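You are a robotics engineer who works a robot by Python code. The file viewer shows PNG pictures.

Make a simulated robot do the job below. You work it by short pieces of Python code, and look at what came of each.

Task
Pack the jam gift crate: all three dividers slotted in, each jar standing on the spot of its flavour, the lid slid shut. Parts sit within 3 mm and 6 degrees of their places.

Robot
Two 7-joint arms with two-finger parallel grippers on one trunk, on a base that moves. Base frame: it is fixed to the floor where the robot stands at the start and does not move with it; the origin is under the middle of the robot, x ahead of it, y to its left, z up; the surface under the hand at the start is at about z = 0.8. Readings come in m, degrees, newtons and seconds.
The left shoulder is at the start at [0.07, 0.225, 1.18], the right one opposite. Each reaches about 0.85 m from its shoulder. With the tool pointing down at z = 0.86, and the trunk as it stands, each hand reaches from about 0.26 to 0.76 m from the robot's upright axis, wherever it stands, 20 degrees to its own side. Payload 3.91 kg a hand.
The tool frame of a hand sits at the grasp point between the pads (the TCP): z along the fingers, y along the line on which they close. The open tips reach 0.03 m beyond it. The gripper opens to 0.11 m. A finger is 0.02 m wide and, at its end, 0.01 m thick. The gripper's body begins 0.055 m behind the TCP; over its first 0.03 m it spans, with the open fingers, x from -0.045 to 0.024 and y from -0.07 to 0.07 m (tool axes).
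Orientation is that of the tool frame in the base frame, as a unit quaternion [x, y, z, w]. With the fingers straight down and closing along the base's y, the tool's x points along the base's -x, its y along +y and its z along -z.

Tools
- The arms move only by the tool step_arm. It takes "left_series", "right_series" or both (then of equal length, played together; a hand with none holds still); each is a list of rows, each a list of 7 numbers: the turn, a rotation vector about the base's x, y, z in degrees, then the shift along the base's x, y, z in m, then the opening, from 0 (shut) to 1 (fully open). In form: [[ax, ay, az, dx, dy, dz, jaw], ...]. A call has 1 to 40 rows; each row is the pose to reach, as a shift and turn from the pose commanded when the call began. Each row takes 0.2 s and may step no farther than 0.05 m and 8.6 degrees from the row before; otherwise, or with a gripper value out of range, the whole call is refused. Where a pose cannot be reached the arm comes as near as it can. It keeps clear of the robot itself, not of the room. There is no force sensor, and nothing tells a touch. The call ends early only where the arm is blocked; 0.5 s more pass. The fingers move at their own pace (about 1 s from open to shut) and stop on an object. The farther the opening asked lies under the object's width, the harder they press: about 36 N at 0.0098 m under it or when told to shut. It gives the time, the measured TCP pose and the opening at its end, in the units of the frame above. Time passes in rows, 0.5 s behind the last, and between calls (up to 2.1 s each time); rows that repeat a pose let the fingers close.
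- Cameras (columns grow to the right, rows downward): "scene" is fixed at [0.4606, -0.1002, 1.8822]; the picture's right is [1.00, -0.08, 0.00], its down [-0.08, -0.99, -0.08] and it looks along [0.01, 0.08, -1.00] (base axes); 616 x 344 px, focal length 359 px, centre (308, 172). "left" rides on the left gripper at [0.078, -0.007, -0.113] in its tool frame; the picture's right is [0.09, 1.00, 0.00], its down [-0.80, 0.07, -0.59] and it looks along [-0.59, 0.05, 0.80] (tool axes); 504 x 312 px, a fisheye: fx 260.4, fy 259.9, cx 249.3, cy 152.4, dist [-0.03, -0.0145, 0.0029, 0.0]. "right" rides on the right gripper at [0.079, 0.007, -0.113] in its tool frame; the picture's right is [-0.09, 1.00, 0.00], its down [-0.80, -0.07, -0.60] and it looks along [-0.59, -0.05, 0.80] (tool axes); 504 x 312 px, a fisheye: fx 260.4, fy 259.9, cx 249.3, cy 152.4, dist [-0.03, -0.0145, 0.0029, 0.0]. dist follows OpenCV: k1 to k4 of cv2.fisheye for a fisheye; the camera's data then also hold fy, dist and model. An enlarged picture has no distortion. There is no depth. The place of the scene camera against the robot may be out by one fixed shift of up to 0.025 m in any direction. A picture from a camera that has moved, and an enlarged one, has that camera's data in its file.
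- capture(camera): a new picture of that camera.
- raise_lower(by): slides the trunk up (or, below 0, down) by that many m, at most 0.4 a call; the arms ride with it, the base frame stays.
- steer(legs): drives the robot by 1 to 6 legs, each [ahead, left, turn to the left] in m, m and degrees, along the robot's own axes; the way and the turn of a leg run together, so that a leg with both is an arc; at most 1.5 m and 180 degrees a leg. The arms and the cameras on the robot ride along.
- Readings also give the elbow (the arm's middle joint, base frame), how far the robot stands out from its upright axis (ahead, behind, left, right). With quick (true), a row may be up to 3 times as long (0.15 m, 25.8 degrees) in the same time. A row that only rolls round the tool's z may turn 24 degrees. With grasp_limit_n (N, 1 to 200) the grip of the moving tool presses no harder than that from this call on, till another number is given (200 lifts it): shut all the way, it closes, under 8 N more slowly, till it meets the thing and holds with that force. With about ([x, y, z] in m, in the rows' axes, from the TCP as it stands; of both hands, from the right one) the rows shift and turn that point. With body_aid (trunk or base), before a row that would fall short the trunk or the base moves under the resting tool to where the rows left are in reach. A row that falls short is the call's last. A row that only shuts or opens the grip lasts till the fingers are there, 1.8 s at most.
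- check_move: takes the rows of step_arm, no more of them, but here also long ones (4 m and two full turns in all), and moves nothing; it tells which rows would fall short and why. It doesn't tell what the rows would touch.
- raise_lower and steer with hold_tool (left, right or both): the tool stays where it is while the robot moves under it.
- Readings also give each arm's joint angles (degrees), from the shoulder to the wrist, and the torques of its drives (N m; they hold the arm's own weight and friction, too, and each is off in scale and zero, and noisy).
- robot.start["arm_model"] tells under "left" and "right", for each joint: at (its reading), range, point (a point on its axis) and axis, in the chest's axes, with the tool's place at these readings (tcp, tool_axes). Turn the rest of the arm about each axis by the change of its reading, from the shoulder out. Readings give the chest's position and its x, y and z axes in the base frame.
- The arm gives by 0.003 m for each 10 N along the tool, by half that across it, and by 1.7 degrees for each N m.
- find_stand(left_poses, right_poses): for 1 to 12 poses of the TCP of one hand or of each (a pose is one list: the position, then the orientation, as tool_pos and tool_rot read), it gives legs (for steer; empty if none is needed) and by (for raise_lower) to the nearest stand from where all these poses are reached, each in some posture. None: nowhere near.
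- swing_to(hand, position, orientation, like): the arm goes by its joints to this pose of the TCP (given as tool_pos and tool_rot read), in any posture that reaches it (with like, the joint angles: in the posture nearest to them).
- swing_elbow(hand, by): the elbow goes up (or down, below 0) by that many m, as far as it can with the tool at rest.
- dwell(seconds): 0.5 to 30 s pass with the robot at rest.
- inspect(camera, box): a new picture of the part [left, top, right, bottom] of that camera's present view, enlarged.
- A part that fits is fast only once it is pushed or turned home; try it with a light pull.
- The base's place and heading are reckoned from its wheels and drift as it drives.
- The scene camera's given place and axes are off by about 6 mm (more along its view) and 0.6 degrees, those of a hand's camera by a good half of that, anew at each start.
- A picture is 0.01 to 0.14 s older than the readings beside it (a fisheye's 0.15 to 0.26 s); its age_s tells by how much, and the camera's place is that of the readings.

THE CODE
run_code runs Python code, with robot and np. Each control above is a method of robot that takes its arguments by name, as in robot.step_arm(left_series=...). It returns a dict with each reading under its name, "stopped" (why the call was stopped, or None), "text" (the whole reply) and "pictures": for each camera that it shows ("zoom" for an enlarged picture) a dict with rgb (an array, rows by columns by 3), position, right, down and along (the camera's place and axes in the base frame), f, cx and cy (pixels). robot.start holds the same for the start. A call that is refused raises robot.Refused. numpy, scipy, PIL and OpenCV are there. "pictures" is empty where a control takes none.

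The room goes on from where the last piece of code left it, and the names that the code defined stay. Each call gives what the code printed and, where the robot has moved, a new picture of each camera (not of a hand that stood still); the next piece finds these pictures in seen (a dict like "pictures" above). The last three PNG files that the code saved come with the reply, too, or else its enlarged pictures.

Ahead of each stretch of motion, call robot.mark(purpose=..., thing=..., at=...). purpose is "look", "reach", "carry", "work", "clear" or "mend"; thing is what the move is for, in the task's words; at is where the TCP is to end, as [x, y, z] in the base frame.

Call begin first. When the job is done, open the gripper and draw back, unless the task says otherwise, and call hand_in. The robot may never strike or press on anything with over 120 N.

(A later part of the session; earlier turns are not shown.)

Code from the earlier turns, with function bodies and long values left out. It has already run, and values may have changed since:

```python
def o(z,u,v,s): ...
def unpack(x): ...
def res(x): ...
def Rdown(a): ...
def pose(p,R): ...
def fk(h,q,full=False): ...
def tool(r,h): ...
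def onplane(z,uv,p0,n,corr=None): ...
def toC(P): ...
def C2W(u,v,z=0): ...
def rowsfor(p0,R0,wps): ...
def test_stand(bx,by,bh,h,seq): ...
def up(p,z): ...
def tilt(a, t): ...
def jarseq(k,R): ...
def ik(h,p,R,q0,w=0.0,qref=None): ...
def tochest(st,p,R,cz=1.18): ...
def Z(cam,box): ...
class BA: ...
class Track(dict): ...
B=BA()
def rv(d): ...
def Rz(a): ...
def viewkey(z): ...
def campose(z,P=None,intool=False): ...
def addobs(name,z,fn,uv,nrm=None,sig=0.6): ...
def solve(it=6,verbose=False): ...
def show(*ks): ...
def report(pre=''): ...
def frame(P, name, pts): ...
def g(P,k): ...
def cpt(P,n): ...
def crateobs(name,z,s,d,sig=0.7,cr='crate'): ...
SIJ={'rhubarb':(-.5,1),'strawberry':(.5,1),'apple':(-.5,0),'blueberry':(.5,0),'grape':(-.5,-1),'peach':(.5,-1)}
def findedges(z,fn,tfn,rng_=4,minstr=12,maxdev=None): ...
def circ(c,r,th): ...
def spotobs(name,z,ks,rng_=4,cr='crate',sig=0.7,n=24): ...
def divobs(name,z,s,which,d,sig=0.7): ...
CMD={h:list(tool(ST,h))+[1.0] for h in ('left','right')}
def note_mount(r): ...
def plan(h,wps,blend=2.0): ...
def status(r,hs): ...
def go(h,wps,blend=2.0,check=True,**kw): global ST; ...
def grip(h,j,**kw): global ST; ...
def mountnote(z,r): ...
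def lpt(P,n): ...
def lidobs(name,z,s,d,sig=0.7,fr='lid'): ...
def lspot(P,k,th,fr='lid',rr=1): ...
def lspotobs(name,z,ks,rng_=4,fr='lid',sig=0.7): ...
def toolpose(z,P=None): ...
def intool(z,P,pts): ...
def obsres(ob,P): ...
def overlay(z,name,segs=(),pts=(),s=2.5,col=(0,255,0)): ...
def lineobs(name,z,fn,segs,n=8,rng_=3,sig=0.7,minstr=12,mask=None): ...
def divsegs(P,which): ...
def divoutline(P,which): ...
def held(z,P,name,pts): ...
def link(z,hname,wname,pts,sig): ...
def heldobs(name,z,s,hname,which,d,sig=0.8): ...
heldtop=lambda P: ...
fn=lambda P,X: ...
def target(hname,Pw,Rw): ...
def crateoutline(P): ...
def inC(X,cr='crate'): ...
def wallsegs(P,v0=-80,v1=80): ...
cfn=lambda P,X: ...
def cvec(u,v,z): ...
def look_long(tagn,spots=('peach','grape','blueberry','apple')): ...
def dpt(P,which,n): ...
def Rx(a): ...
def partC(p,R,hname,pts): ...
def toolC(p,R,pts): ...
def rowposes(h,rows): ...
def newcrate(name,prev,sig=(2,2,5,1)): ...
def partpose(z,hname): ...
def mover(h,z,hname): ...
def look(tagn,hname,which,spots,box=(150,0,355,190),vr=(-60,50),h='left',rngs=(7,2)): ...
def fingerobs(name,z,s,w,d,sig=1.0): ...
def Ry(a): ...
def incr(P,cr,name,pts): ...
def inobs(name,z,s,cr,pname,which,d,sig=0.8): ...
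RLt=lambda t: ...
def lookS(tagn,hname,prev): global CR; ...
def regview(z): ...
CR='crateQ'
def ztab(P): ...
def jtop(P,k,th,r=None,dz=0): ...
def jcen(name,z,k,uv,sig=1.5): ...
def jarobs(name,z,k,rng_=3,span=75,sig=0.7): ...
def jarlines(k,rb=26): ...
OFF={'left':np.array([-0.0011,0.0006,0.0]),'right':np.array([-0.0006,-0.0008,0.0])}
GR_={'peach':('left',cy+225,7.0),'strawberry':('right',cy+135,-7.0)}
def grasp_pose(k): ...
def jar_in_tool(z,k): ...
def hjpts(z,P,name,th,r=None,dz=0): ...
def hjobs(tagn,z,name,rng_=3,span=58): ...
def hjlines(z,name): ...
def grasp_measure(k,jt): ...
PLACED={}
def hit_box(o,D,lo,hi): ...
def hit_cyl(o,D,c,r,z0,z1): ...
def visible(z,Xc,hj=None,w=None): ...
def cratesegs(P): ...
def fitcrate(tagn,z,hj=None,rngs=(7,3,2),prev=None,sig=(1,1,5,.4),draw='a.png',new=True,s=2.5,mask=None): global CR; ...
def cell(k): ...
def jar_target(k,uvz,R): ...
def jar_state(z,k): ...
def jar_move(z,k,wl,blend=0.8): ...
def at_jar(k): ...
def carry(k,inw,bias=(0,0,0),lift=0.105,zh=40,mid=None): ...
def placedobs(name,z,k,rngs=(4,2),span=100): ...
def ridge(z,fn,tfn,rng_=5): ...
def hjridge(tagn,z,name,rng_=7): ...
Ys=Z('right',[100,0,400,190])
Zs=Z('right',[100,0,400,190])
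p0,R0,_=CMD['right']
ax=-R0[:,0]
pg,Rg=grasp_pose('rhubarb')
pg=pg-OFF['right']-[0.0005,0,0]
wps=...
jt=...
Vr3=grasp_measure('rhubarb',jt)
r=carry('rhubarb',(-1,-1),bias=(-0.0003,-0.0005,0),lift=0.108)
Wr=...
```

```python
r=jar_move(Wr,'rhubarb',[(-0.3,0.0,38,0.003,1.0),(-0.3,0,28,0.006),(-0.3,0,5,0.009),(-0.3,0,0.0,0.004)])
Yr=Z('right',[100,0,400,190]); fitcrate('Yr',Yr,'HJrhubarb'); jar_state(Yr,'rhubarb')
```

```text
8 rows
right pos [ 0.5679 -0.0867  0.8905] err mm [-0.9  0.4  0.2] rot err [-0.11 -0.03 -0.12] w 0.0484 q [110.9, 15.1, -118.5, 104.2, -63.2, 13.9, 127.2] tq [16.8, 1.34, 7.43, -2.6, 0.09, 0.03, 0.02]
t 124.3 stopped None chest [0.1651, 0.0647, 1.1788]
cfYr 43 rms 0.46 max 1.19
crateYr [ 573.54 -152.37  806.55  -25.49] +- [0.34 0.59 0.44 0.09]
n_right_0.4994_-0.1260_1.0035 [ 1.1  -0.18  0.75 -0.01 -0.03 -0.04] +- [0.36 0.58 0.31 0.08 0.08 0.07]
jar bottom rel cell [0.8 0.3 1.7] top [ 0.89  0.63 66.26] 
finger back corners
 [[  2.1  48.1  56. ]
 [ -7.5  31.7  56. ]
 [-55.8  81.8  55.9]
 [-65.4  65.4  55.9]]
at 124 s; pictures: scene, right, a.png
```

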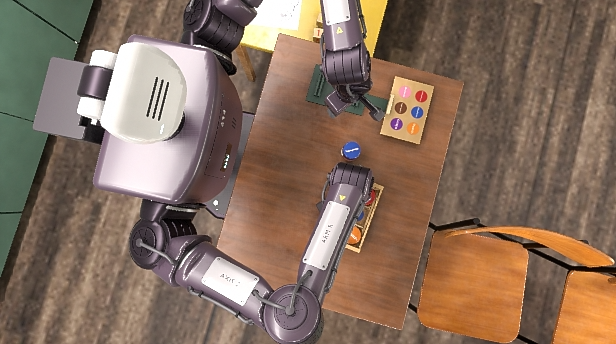

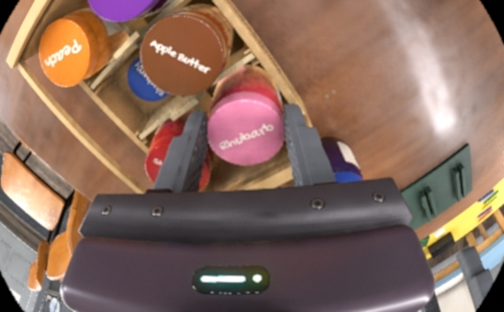

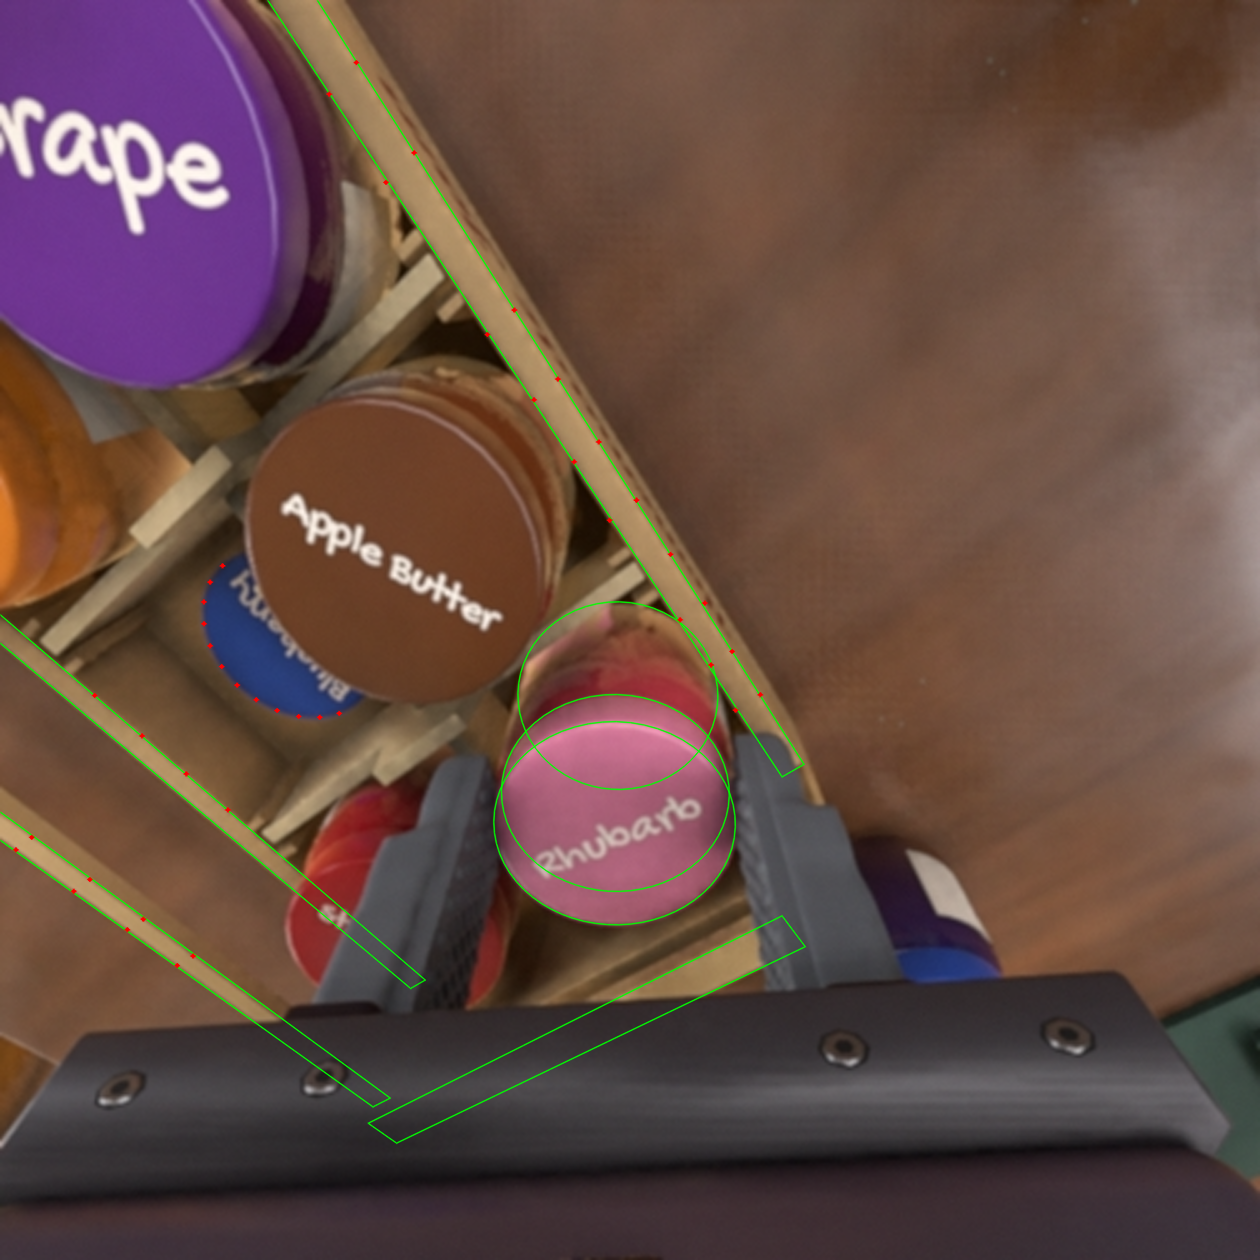

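```python
PLACED['rhubarb']=cell('rhubarb')+[0.8,0.4]
robot.mark(purpose='clear',thing='rhubarb jar',at=[0.475,-0.36,0.985])
p0,R0,_=CMD['right']
r=robot.step_arm(right_series=[[0,0,0,0,0,-0.0012,0.0]]+[[0,0,0,0,0,-0.0012,0.48]]*2); ST=r; CMD['right']=[p0-[0,0,0.0012],R0,0.48]; status(r,['right'])
p0,R0,_=CMD['right']; ax=-R0[:,0]
wps=[(p0-0.002*ax+[0,0,0.03],None,None,0.015),(p0-0.010*ax+[0,0,0.072],None,None,0.03),([0.475,-0.36,0.985],Rdown(122),1.0,0.045)]
r=go('right',wps,blend=1.6)
SS3=Z('scene',[305,165,395,260])
fitcrate('SS3',SS3,rngs=(4,2),draw=None)
for k in PLACED: placedobs('p3'+k,SS3,k,span=170,rngs=(3,2))
overlay(SS3,'a.png',[frame(B.v,CR,circ([*B.v['P'+k],g(B.v,'hj')],g(B.v,'rc'),np.linspace(0,6.29,50))) for k in PLACED],s=2.2)
```

```text
right pos [ 0.5684 -0.0859  0.8874] err mm [-0.4  1.2 -1.7] rot err [-0.11 -0.03 -0.12] w 0.0528 q [110.7, 15.0, -118.6, 104.0, -63.1, 13.8, 127.2] tq [16.44, 0.66, 7.27, -2.25, -0.12, -0.03, 0.13]
t 125.3 stopped None chest [0.1649, 0.0649, 1.1788]
12 rows
right pos [ 0.4751 -0.3614  0.9851] err mm [ 0.1 -1.4  0.1] rot err [-0.03  0.11 -0.06] w 0.1097 q [137.0, 64.0, -132.3, 115.7, -83.0, 17.3, 87.6] tq [10.88, -6.95, 7.48, -2.72, 0.0, -0.01, 0.12]
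t 128.8 stopped None chest [0.1659, 0.0633, 1.1793]
cfSS3 140 rms 0.68 max 1.71
crateSS3 [ 573.06 -151.82  806.52  -25.36] +- [0.2  0.21 0.44 0.07]
p3peach 19 rms 0.78 max 1.63
peach rel cell [0.43 0.06]
p3grape 20 rms 0.73 max 1.48
grape rel cell [-2.17  0.6 ]
p3apple 16 rms 0.65 max 1.86
apple rel cell [ 0.33 -0.93]
p3strawberry 16 rms 0.69 max 2.14
strawberry rel cell [-0.56 -1.85]
p3rhubarb 20 rms 0.45 max 0.93
rhubarb rel cell [0.11 0.45]
at 129 s; pictures: scene, right, a.png
```

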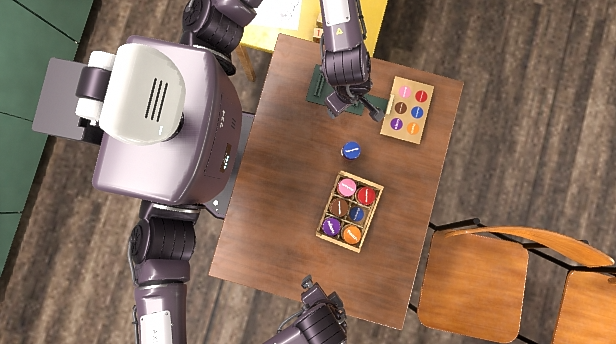

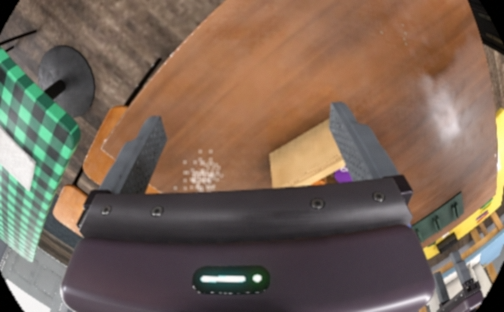

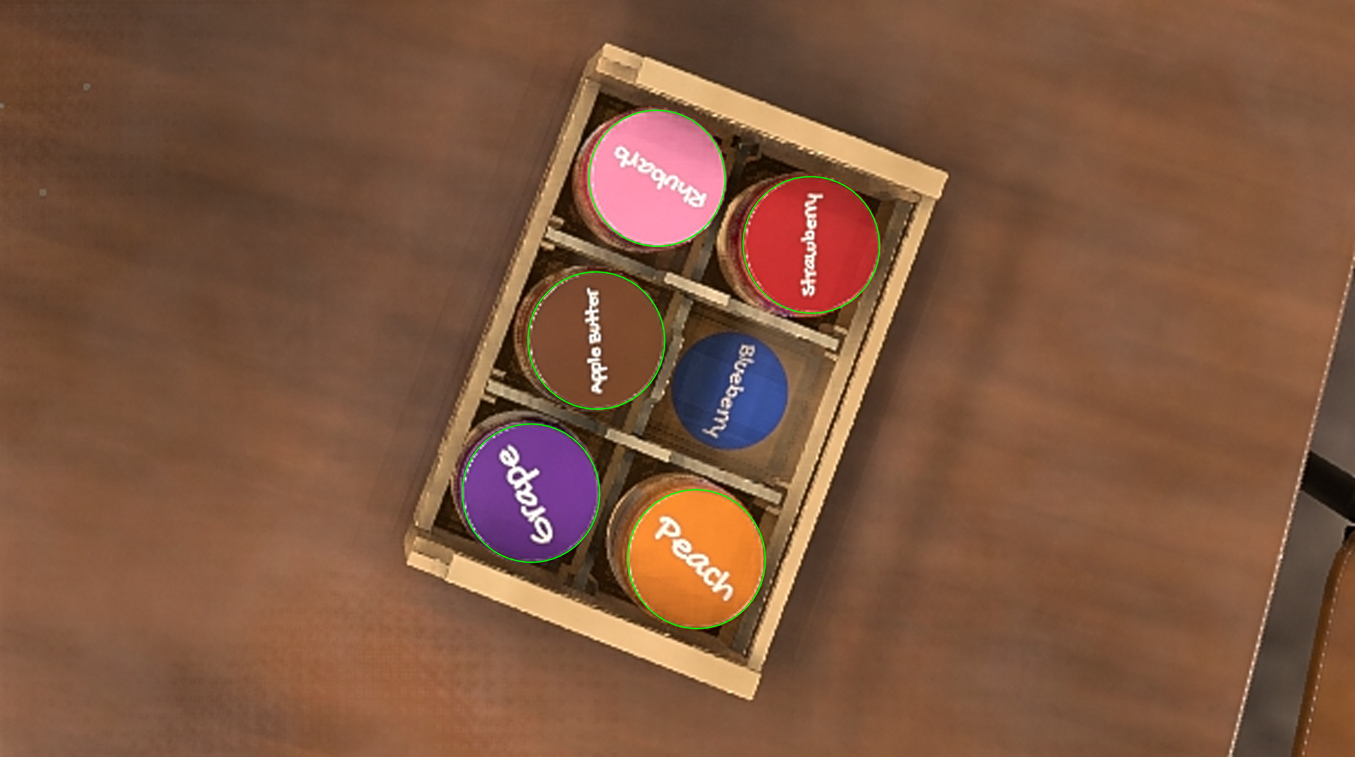

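```python
for k in PLACED: PLACED[k]=B.v['P'+k].copy()
def margins(ang,xs,c,w=25.6,t=8.8,fw=9.6):
    y=np.array([np.cos(np.radians(ang)),np.sin(np.radians(ang))]); x=np.array([-y[1],y[0]]); o_=c-xs*x; m={}
    m['rail']=58.2-max((o_+sy*(w+t)*y+sx*fw*x)[0] for sy in(-1,1) for sx in(-1,1))
    for k,p in PLACED.items():
        d=p-o_; a_,b_=abs(d@y),abs(d@x); m[k]=np.hypot(max(a_-w-t,w-a_,0),max(b_-fw,0))-24.3
    return m
for rng_a in (np.arange(220,265,1.),np.arange(275,320,1.)):
    best=max(((min(margins(a,xs,cell('blueberry')+[-0.5,0]).values()),a,xs) for a in rng_a for xs in np.arange(-6,6.1,.5)))
    print(best,{k:round(v,1) for k,v in margins(best[1],best[2],cell('blueberry')+[-0.5,0]).items()})
```

```text
(np.float64(1.8779333272101155), np.float64(233.0), np.float64(2.0)) {'rail': np.float64(1.9), 'peach': np.float64(7.6), 'grape': np.float64(26.0), 'apple': np.float64(10.9), 'strawberry': np.float64(2.0), 'rhubarb': np.float64(49.2)}
(np.float64(2.645130349903191), np.float64(303.0), np.float64(1.0)) {'rail': np.float64(2.7), 'peach': np.float64(2.6), 'grape': np.float64(49.9), 'apple': np.float64(15.4), 'strawberry': np.float64(2.8), 'rhubarb': np.float64(24.9)}
at 129 s; pictures: none, as the robot has not moved
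```

```python
GR_['blueberry']=('left',-25.5+303,1.0)
OFF['left']=np.array([-0.0007,0.0012,0.0])
pg,Rg=grasp_pose('blueberry'); pg=pg-OFF['left']
robot.mark(purpose='reach',thing='blueberry jar',at=[float(v) for v in pg])
r=go('left',[(pg+[0,0.004,0.045],Rg,0.68,0.03),(pg,None,None,0.018)],blend=1.6)
if r: Vb,jt=at_jar('blueberry')
```

```text
13 rows
left pos [0.593  0.0219 0.8835] err mm [-1.5  1.2 -0.6] rot err [-0.24  0.21  0.3 ] w 0.0749 q [106.3, 25.0, -114.9, 108.6, -68.2, 8.3, 15.5] tq [15.68, 0.06, 6.39, -1.23, 0.16, -0.09, -0.03]
t 132.0 stopped None chest [0.1637, 0.0628, 1.1793]
jatblueberry 20 rms 0.14 max 0.28
jar in tool [ 1.6409  0.7829 17.6353] want 1.0 18.78107122147136
at 132 s; pictures: scene, left, a.png
```

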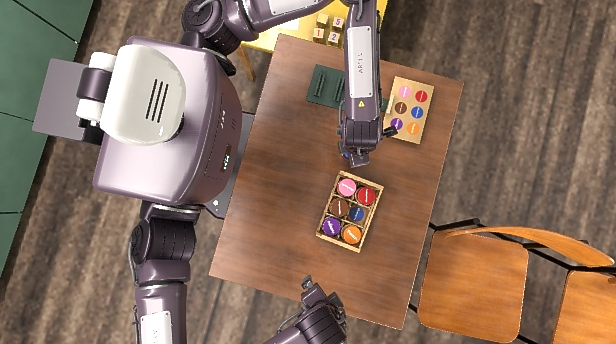

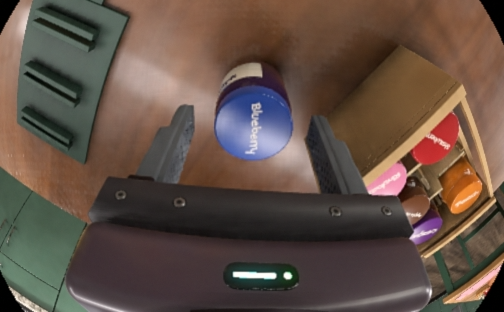

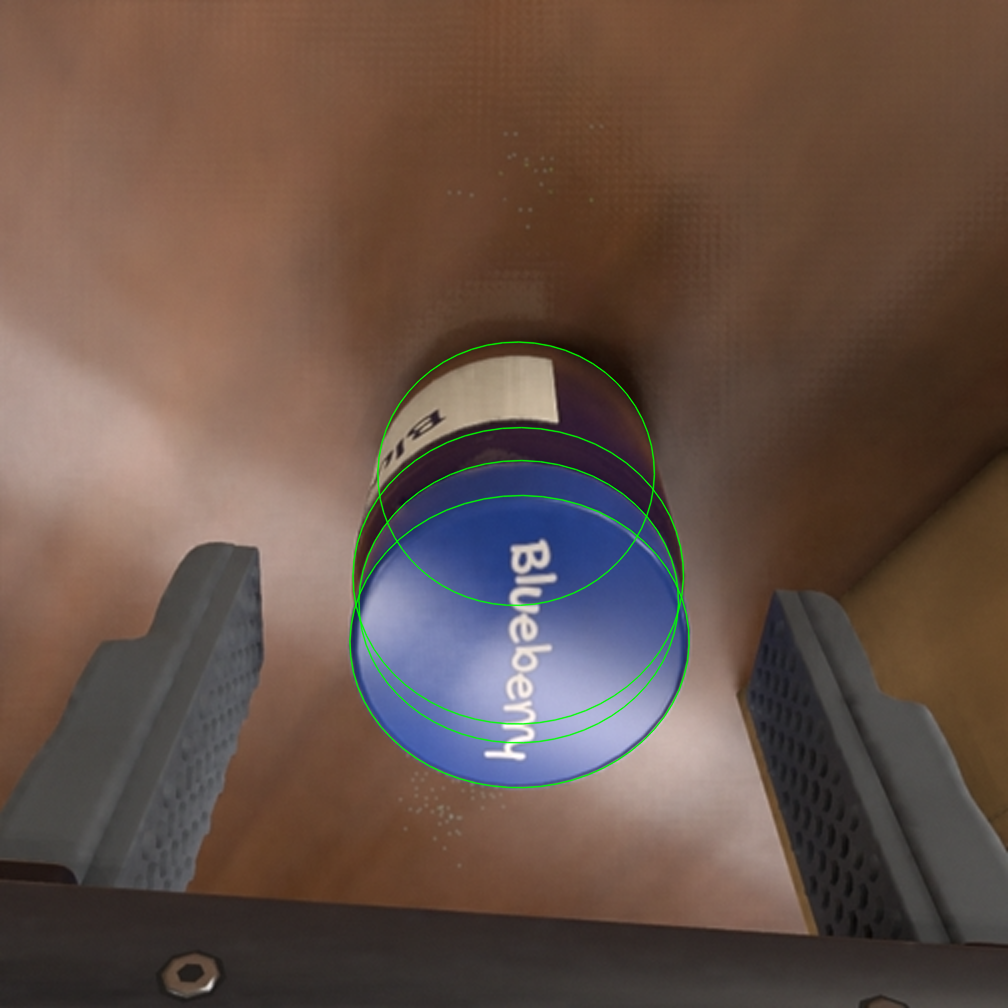

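```python
r=grip('left',0.0); Vb3=grasp_measure('blueberry',jt); B.sg['HJblueberry'][3]=0.03; solve(2); show('HJblueberry'); overlay(Vb3,'c.png',hjlines(Vb3,'HJblueberry'),s=2)
r=carry('blueberry',(-2,0),bias=(-0.0010,-0.0008,0),lift=0.107,zh=55)
if r:
    Wb=Z('left',[100,0,400,190]); fitcrate('Wb',Wb,'HJblueberry'); jar_state(Wb,'blueberry')
    z=Z('left',[170,20,330,190]); overlay(z,'b.png',hjlines(z,'HJblueberry'),s=2)
```

```text
left pos [0.5931 0.0223 0.8827] err mm [-1.4  1.6 -1.4] rot err [ 0.02 -0.34  0.3 ] w 0.048 q [106.4, 24.7, -114.9, 108.5, -68.5, 8.1, 15.7] tq [14.95, 0.29, 6.3, -0.44, 0.2, 0.04, 0.06]
t 133.2 stopped None chest [0.1638, 0.0629, 1.1793]
HJblueberry [ 1.02 -0.01 17.65  0.01 -0.33] +- [0.56 0.13 0.61 0.29 0.3 ]
hjblueberry 24 rms 0.11 max 0.26
HJblueberry [ 1.02 -0.01 17.65  0.   -0.33] +- [0.56 0.11 0.6  0.03 0.3 ]
15 rows
left pos [ 0.5987 -0.1644  0.9443] err mm [ 0.9  1.9 -0.1] rot err [ 0.01 -0.23  0.3 ] w 0.048 q [112.2, -10.7, -115.2, 72.2, -68.2, 29.1, 17.3] tq [17.45, 3.2, 5.36, -4.38, 0.13, 0.01, -0.01]
t 136.7 stopped None chest [0.1653, 0.0613, 1.1802]
cfWb 69 rms 0.40 max 1.50
crateWb [ 573.12 -153.33  806.77  -25.61] +- [0.32 0.58 0.42 0.08]
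n_left_0.6722_-0.1489_1.0560 [ 2.04  0.03 -0.4   0.   -0.05  0.03] +- [0.37 0.58 0.29 0.08 0.08 0.07]
jar bottom rel cell [-1.68 -0.29 53.7 ] top [ -1.6   -0.23 118.42] 
finger back corners
 [[  1.3  21.9 107. ]
 [ 17.3  32.3 107.1]
 [ 37.9 -33.9 107. ]
 [ 53.9 -23.5 107.1]]
at 137 s; pictures: scene, left, c.png, a.png, b.png
```

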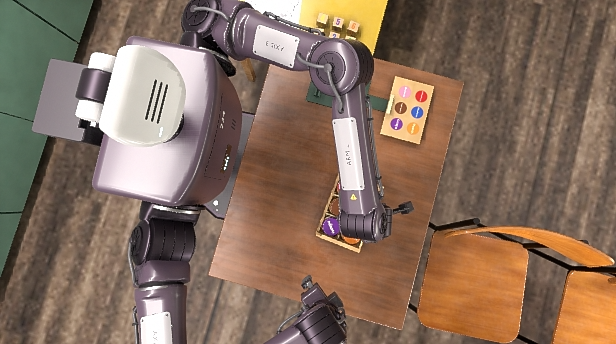

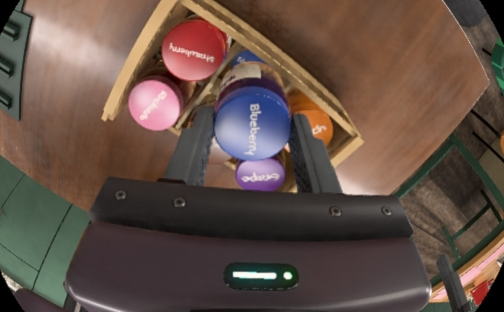

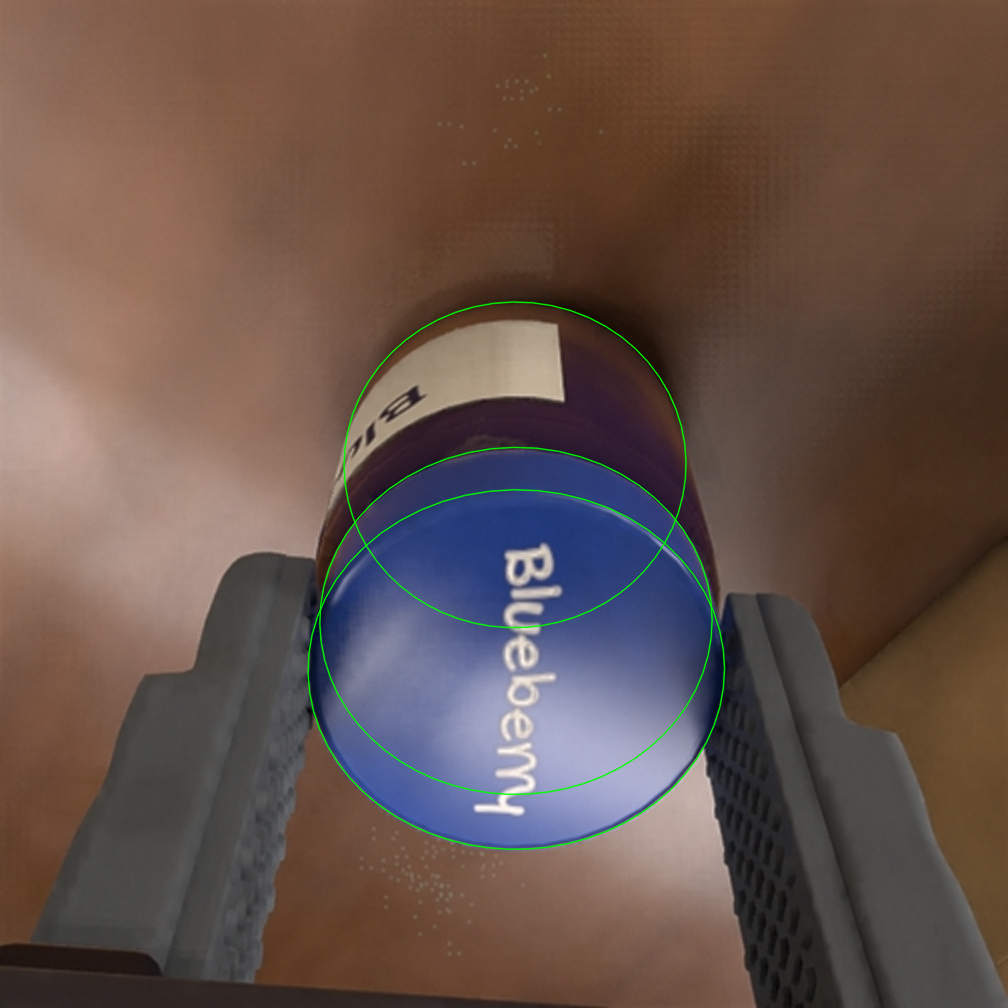

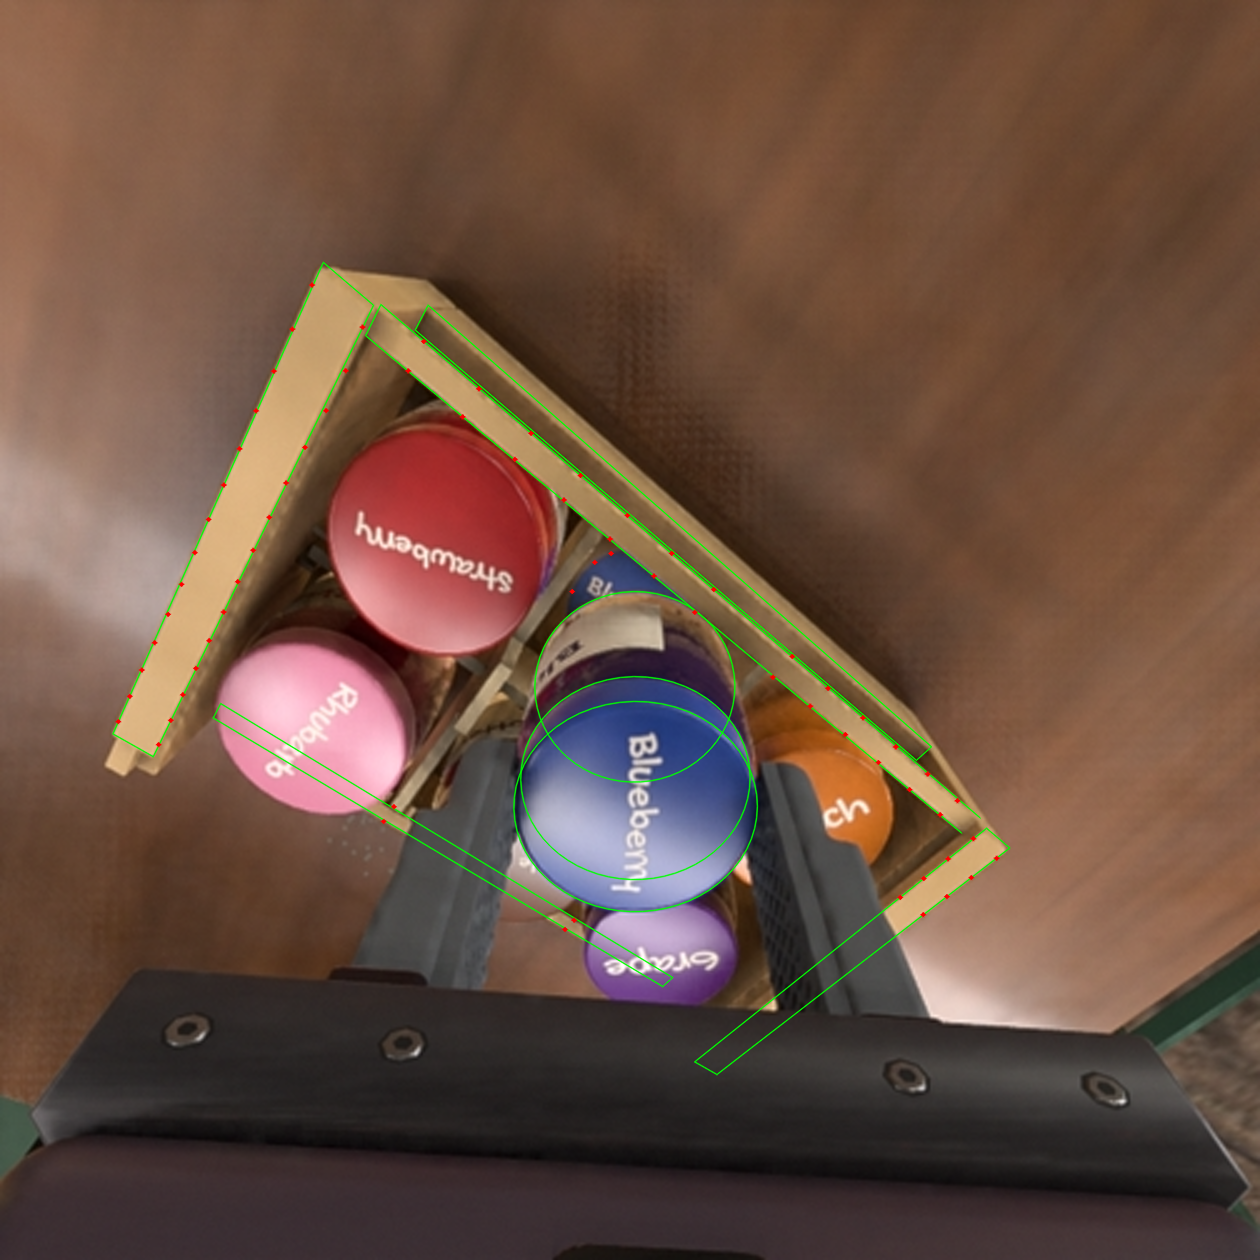

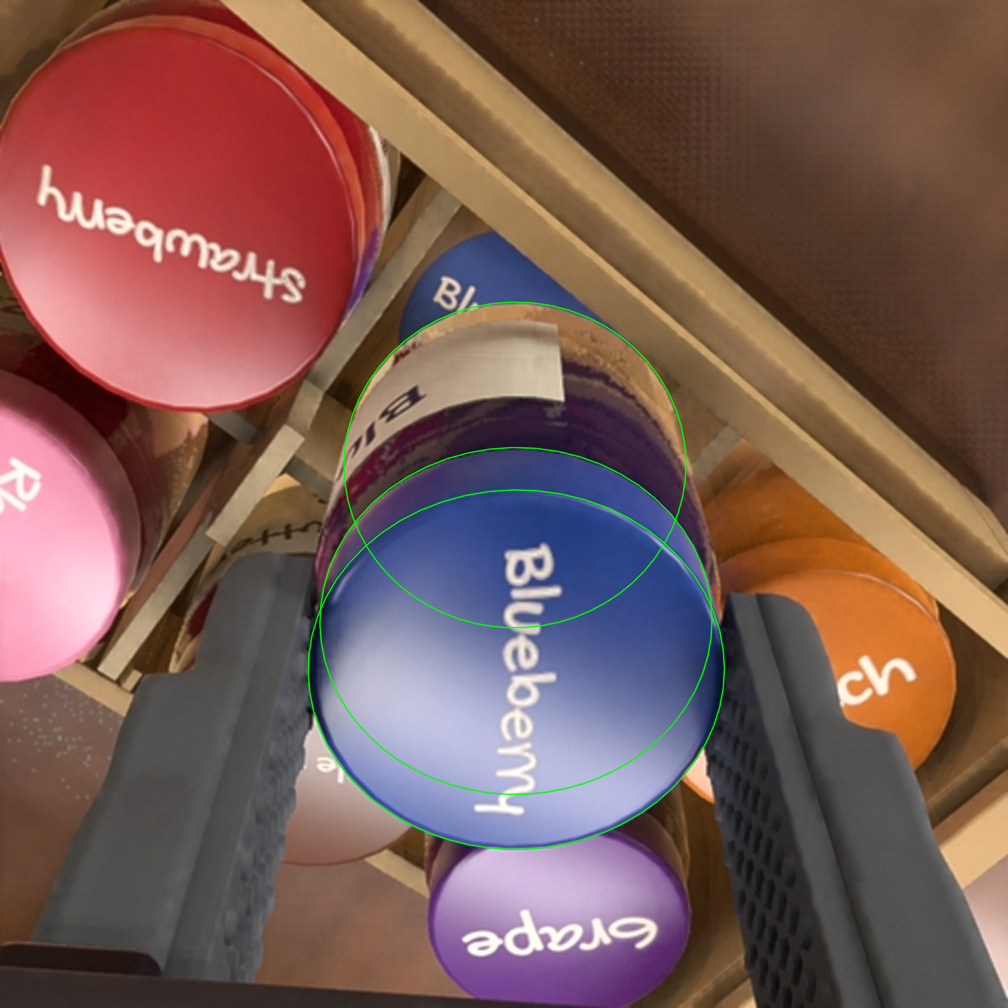

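```python
r=jar_move(Wb,'blueberry',[(-0.1,0,52.5,0.003,0.8),(-0.1,0,45,0.005),(-0.3,0,26,0.007)])
Xb=Z('left',[100,0,400,190]); fitcrate('Xb',Xb,'HJblueberry'); b,c=jar_state(Xb,'blueberry')
print({k:round(v,1) for k,v in margins(303.3,1.0,c[:2],w=24.3).items()})
```

```text
6 rows
left pos [ 0.5995 -0.165   0.9167] err mm [0.3 1.6 0. ] rot err [ 0.13 -0.22  0.3 ] w 0.048 q [109.1, -11.4, -116.7, 71.3, -66.5, 26.8, 17.4] tq [18.39, 3.81, 5.71, -3.42, 0.13, -0.13, 0.04]
t 138.2 stopped None chest [0.1653, 0.061, 1.1802]
cfXb 62 rms 0.34 max 1.64
crateXb [ 573.23 -153.29  806.7   -25.54] +- [0.32 0.58 0.42 0.08]
n_left_0.6751_-0.1490_1.0286 [ 0.55 -0.32  1.27 -0.01 -0.   -0.03] +- [0.36 0.58 0.28 0.08 0.08 0.07]
jar bottom rel cell [-0.19 -0.29 28.  ] top [-0.11 -0.24 92.72] 
finger back corners
 [[  2.8  21.9  81.4]
 [ 18.8  32.3  81.5]
 [ 39.4 -33.9  81.4]
 [ 55.4 -23.5  81.5]]
{'rail': np.float64(2.9), 'peach': np.float64(3.4), 'grape': np.float64(50.2), 'apple': np.float64(15.4), 'strawberry': np.float64(3.7), 'rhubarb': np.float64(26.6)}
at 138 s; pictures: scene, left, a.png
```

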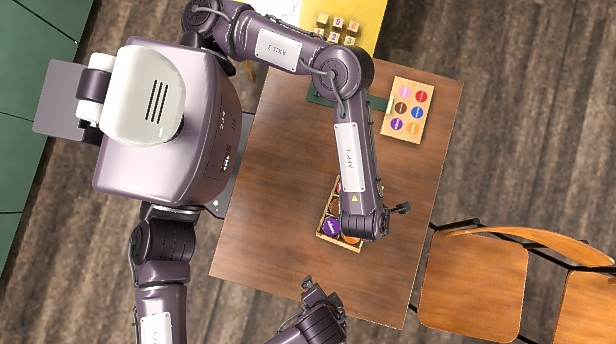

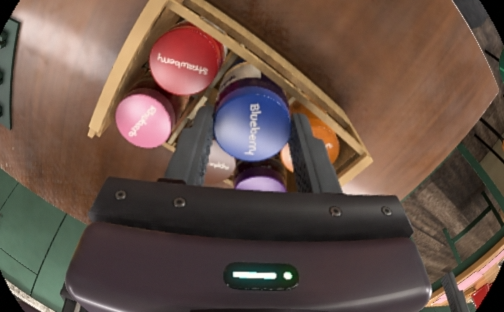

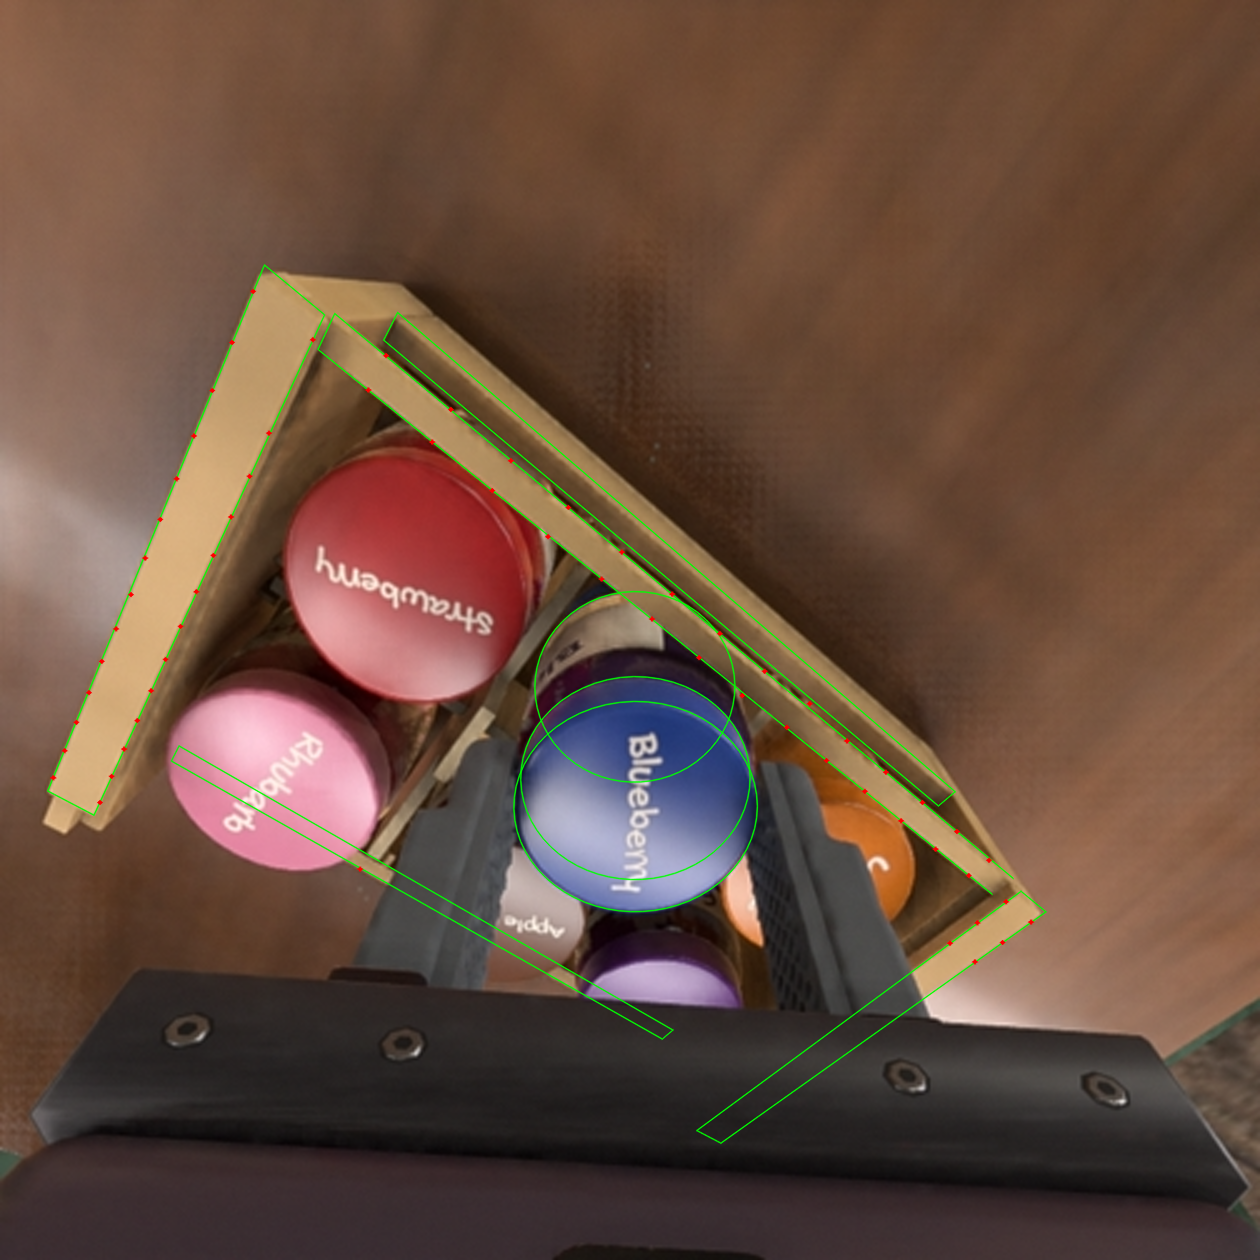

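```python
r=jar_move(Xb,'blueberry',[(-0.5,-0.1,20,0.005),(-0.5,-0.1,5,0.006),(-0.5,-0.1,0.2,0.004)])
Yb=Z('left',[100,0,400,190]); fitcrate('Yb',Yb,'HJblueberry'); b,c=jar_state(Yb,'blueberry')
print({k:round(v,1) for k,v in margins(303.3,1.0,c[:2],w=24.3).items()})
```

```text
7 rows
left pos [ 0.5996 -0.1652  0.8897] err mm [0.6 1.1 0.8] rot err [ 0.13 -0.22  0.3 ] w 0.048 q [106.0, -11.8, -118.3, 70.5, -64.8, 24.6, 17.6] tq [17.18, 1.99, 5.2, -3.72, 0.25, -0.07, 0.0]
t 139.8 stopped None chest [0.1652, 0.0611, 1.1802]
cfYb 63 rms 0.63 max 1.61
crateYb [ 573.38 -152.91  806.73  -25.53] +- [0.33 0.59 0.42 0.08]
n_left_0.6747_-0.1475_1.0026 [ 0.82 -0.68  0.2  -0.03 -0.09 -0.02] +- [0.37 0.59 0.65 0.08 0.08 0.07]
jar bottom rel cell [-0.47  0.47  0.85] top [-0.54  0.45 65.54] 
finger back corners
 [[  2.4  22.6  54.1]
 [ 18.4  33.   54.3]
 [ 39.  -33.2  54.2]
 [ 55.  -22.8  54.3]]
{'rail': np.float64(3.3), 'peach': np.float64(4.0), 'grape': np.float64(50.1), 'apple': np.float64(15.4), 'strawberry': np.float64(3.3), 'rhubarb': np.float64(25.8)}
at 140 s; pictures: scene, left, a.png
```

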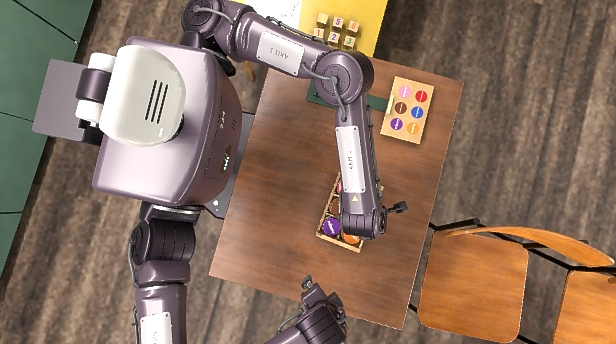

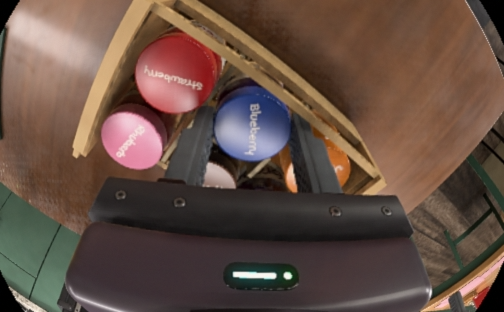

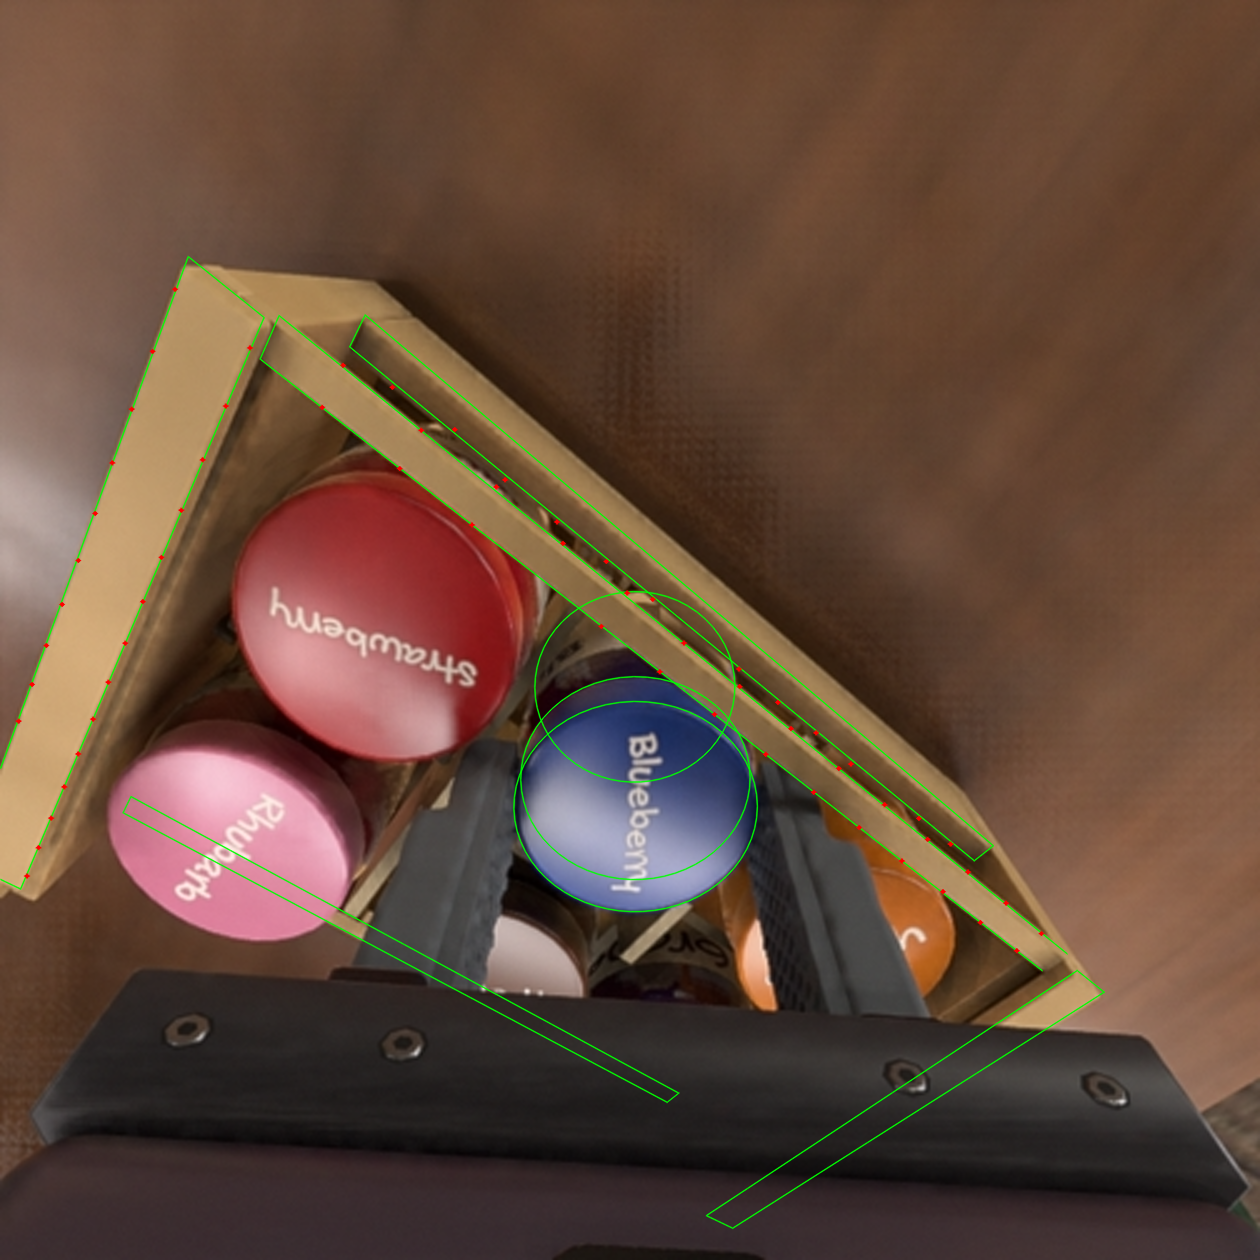

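```python
PLACED['blueberry']=cell('blueberry')+[-0.5,0.45]
robot.mark(purpose='clear',thing='blueberry jar',at=[float(v) for v in CMD['left'][0]+[0,0,0.06]])
r=grip('left',0.468)
show('lid','la','lb','lt','hu','hh','ht','hl','zl','zw','bg','fz')
ly=B.v['lid'][3]; Rg=Rdown(180+ly); pg=frame(B.v,'lid',[g(B.v,'hu'),0,2.3+g(B.v,'fz')]); print(pg); pg=pg-OFF['left']+[0,0.0005,0]
robot.mark(purpose='reach',thing='lid',at=[float(v) for v in pg])
p0,R0,_=CMD['left']
wps=[(p0+cvec(-0.5,0,28),None,None,0.012),(p0+cvec(-1,3,62),None,None,0.025),([0.69,0.06,0.945],Rdown(185),0.35,0.04),(pg+[0,-0.004,0.045],Rg,None,0.035),(pg,None,None,0.016)]
r=go('left',wps,blend=1.5)
if r:
    LA=Z('left',[20,0,330,190]); regview(LA); LB=Z('left',[190,40,320,190])
    def lidoutline(P):
        la,lb,hu,hh,hl,ht,lt=[g(P,k) for k in('la','lb','hu','hh','hl','ht','lt')]; th=np.linspace(0,2*np.pi,40)
        return [np.array([[-la,-lb,0],[la,-lb,0],[la,lb,0],[-la,lb,0],[-la,-lb,0]]),np.array([[hu-ht,-hl,hh],[hu+ht,-hl,hh],[hu+ht,hl,hh],[hu-ht,hl,hh],[hu-ht,-hl,hh]])]+[circ([g(P,'lu')+SIJ[k][0]*g(P,'lp'),SIJ[k][1]*g(P,'lp'),0],g(P,'lr'),th) for k in SIJ]
    for rep in (6,2): lspotobs('lsLA',LA,SIJ,rep); solve(2)
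    overlay(LA,'a.png',[frame(B.v,'lid',s_) for s_ in lidoutline(B.v)]); overlay(LB,'c.png',[frame(B.v,'lid',s_) for s_ in lidoutline(B.v)],s=2)
    p,R=toolpose(LA); print('handle in tool',R.T@(frame(B.v,'lid',[g(B.v,'hu'),0,0])-p)*1000,np.degrees(np.arctan2(R[1,1],R[0,1]))-180-B.v['lid'][3]); report('lsLA')
    SS4=Z('scene',[305,165,395,260]); fitcrate('SS4',SS4,rngs=(4,2),draw=None)
    for k in PLACED: placedobs('p4'+k,SS4,k,span=170,rngs=(3,2))
    overlay(SS4,'b.png',[frame(B.v,CR,circ([*B.v['P'+k],g(B.v,'hj')],g(B.v,'rc'),np.linspace(0,6.29,50))) for k in PLACED],s=2.2)
```

```text
left pos [ 0.5976 -0.165   0.8895] err mm [-1.4  1.3  0.6] rot err [ 0.13 -0.22  0.3 ] w 0.051 q [105.8, -12.0, -118.4, 70.2, -64.8, 24.7, 17.5] tq [17.11, 2.19, 5.16, -3.39, 0.02, 0.01, 0.02]
t 140.6 stopped None chest [0.1651, 0.0612, 1.1802]
lid [777.67 137.17 820.19 -19.8 ] +- [0.32 0.3  0.48 0.04]
la [60.64] +- [0.14]
lb [91.85] +- [0.13]
lt [3.38] +- [0.61]
hu [-55.67] +- [0.31]
hh [12.53] +- [0.59]
ht [4.49] +- [0.22]
hl [29.76] +- [0.22]
zl [69.05] +- [0.22]
zw [75.03] +- [0.17]
bg [92.79] +- [0.16]
fz [28.94] +- [0.43]
[0.7253 0.156  0.8514]
24 rows
left pos [0.7266 0.1555 0.8513] err mm [ 0.6  0.2 -0.1] rot err [-0.36  0.31  0.01] w 0.038 q [106.0, 39.3, -126.0, 91.2, -63.8, 12.0, -133.3] tq [17.16, -2.0, 6.43, -1.76, 0.15, -0.06, 0.05]
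t 146.5 stopped None chest [0.1655, 0.0628, 1.1788]
handle in tool [ 0.1489  0.6634 31.3785] -0.003085733154488679
lsLArhubarb 10 rms 0.62 max 1.17
lsLAstrawberry 19 rms 0.41 max 1.23
lsLAapple 19 rms 0.18 max 0.39
lsLAblueberry 24 rms 0.11 max 0.17
lsLAgrape 24 rms 0.16 max 0.31
lsLApeach 24 rms 0.13 max 0.21
cfSS4 114 rms 0.74 max 1.60
crateSS4 [ 573.18 -151.88  806.67  -25.37] +- [0.19 0.2  0.42 0.07]
p4peach 20 rms 0.66 max 1.34
peach rel cell [0.41 0.1 ]
p4grape 20 rms 0.70 max 1.31
grape rel cell [-2.15  0.65]
p4apple 19 rms 0.79 max 1.56
apple rel cell [ 0.68 -1.05]
p4strawberry 19 rms 0.65 max 1.59
strawberry rel cell [-0.41 -2.17]
p4rhubarb 20 rms 0.44 max 0.84
rhubarb rel cell [0.28 0.45]
p4blueberry 20 rms 0.54 max 1.46
blueberry rel cell [-0.66  0.5 ]
at 147 s; pictures: scene, left, a.png, c.png, b.png
```

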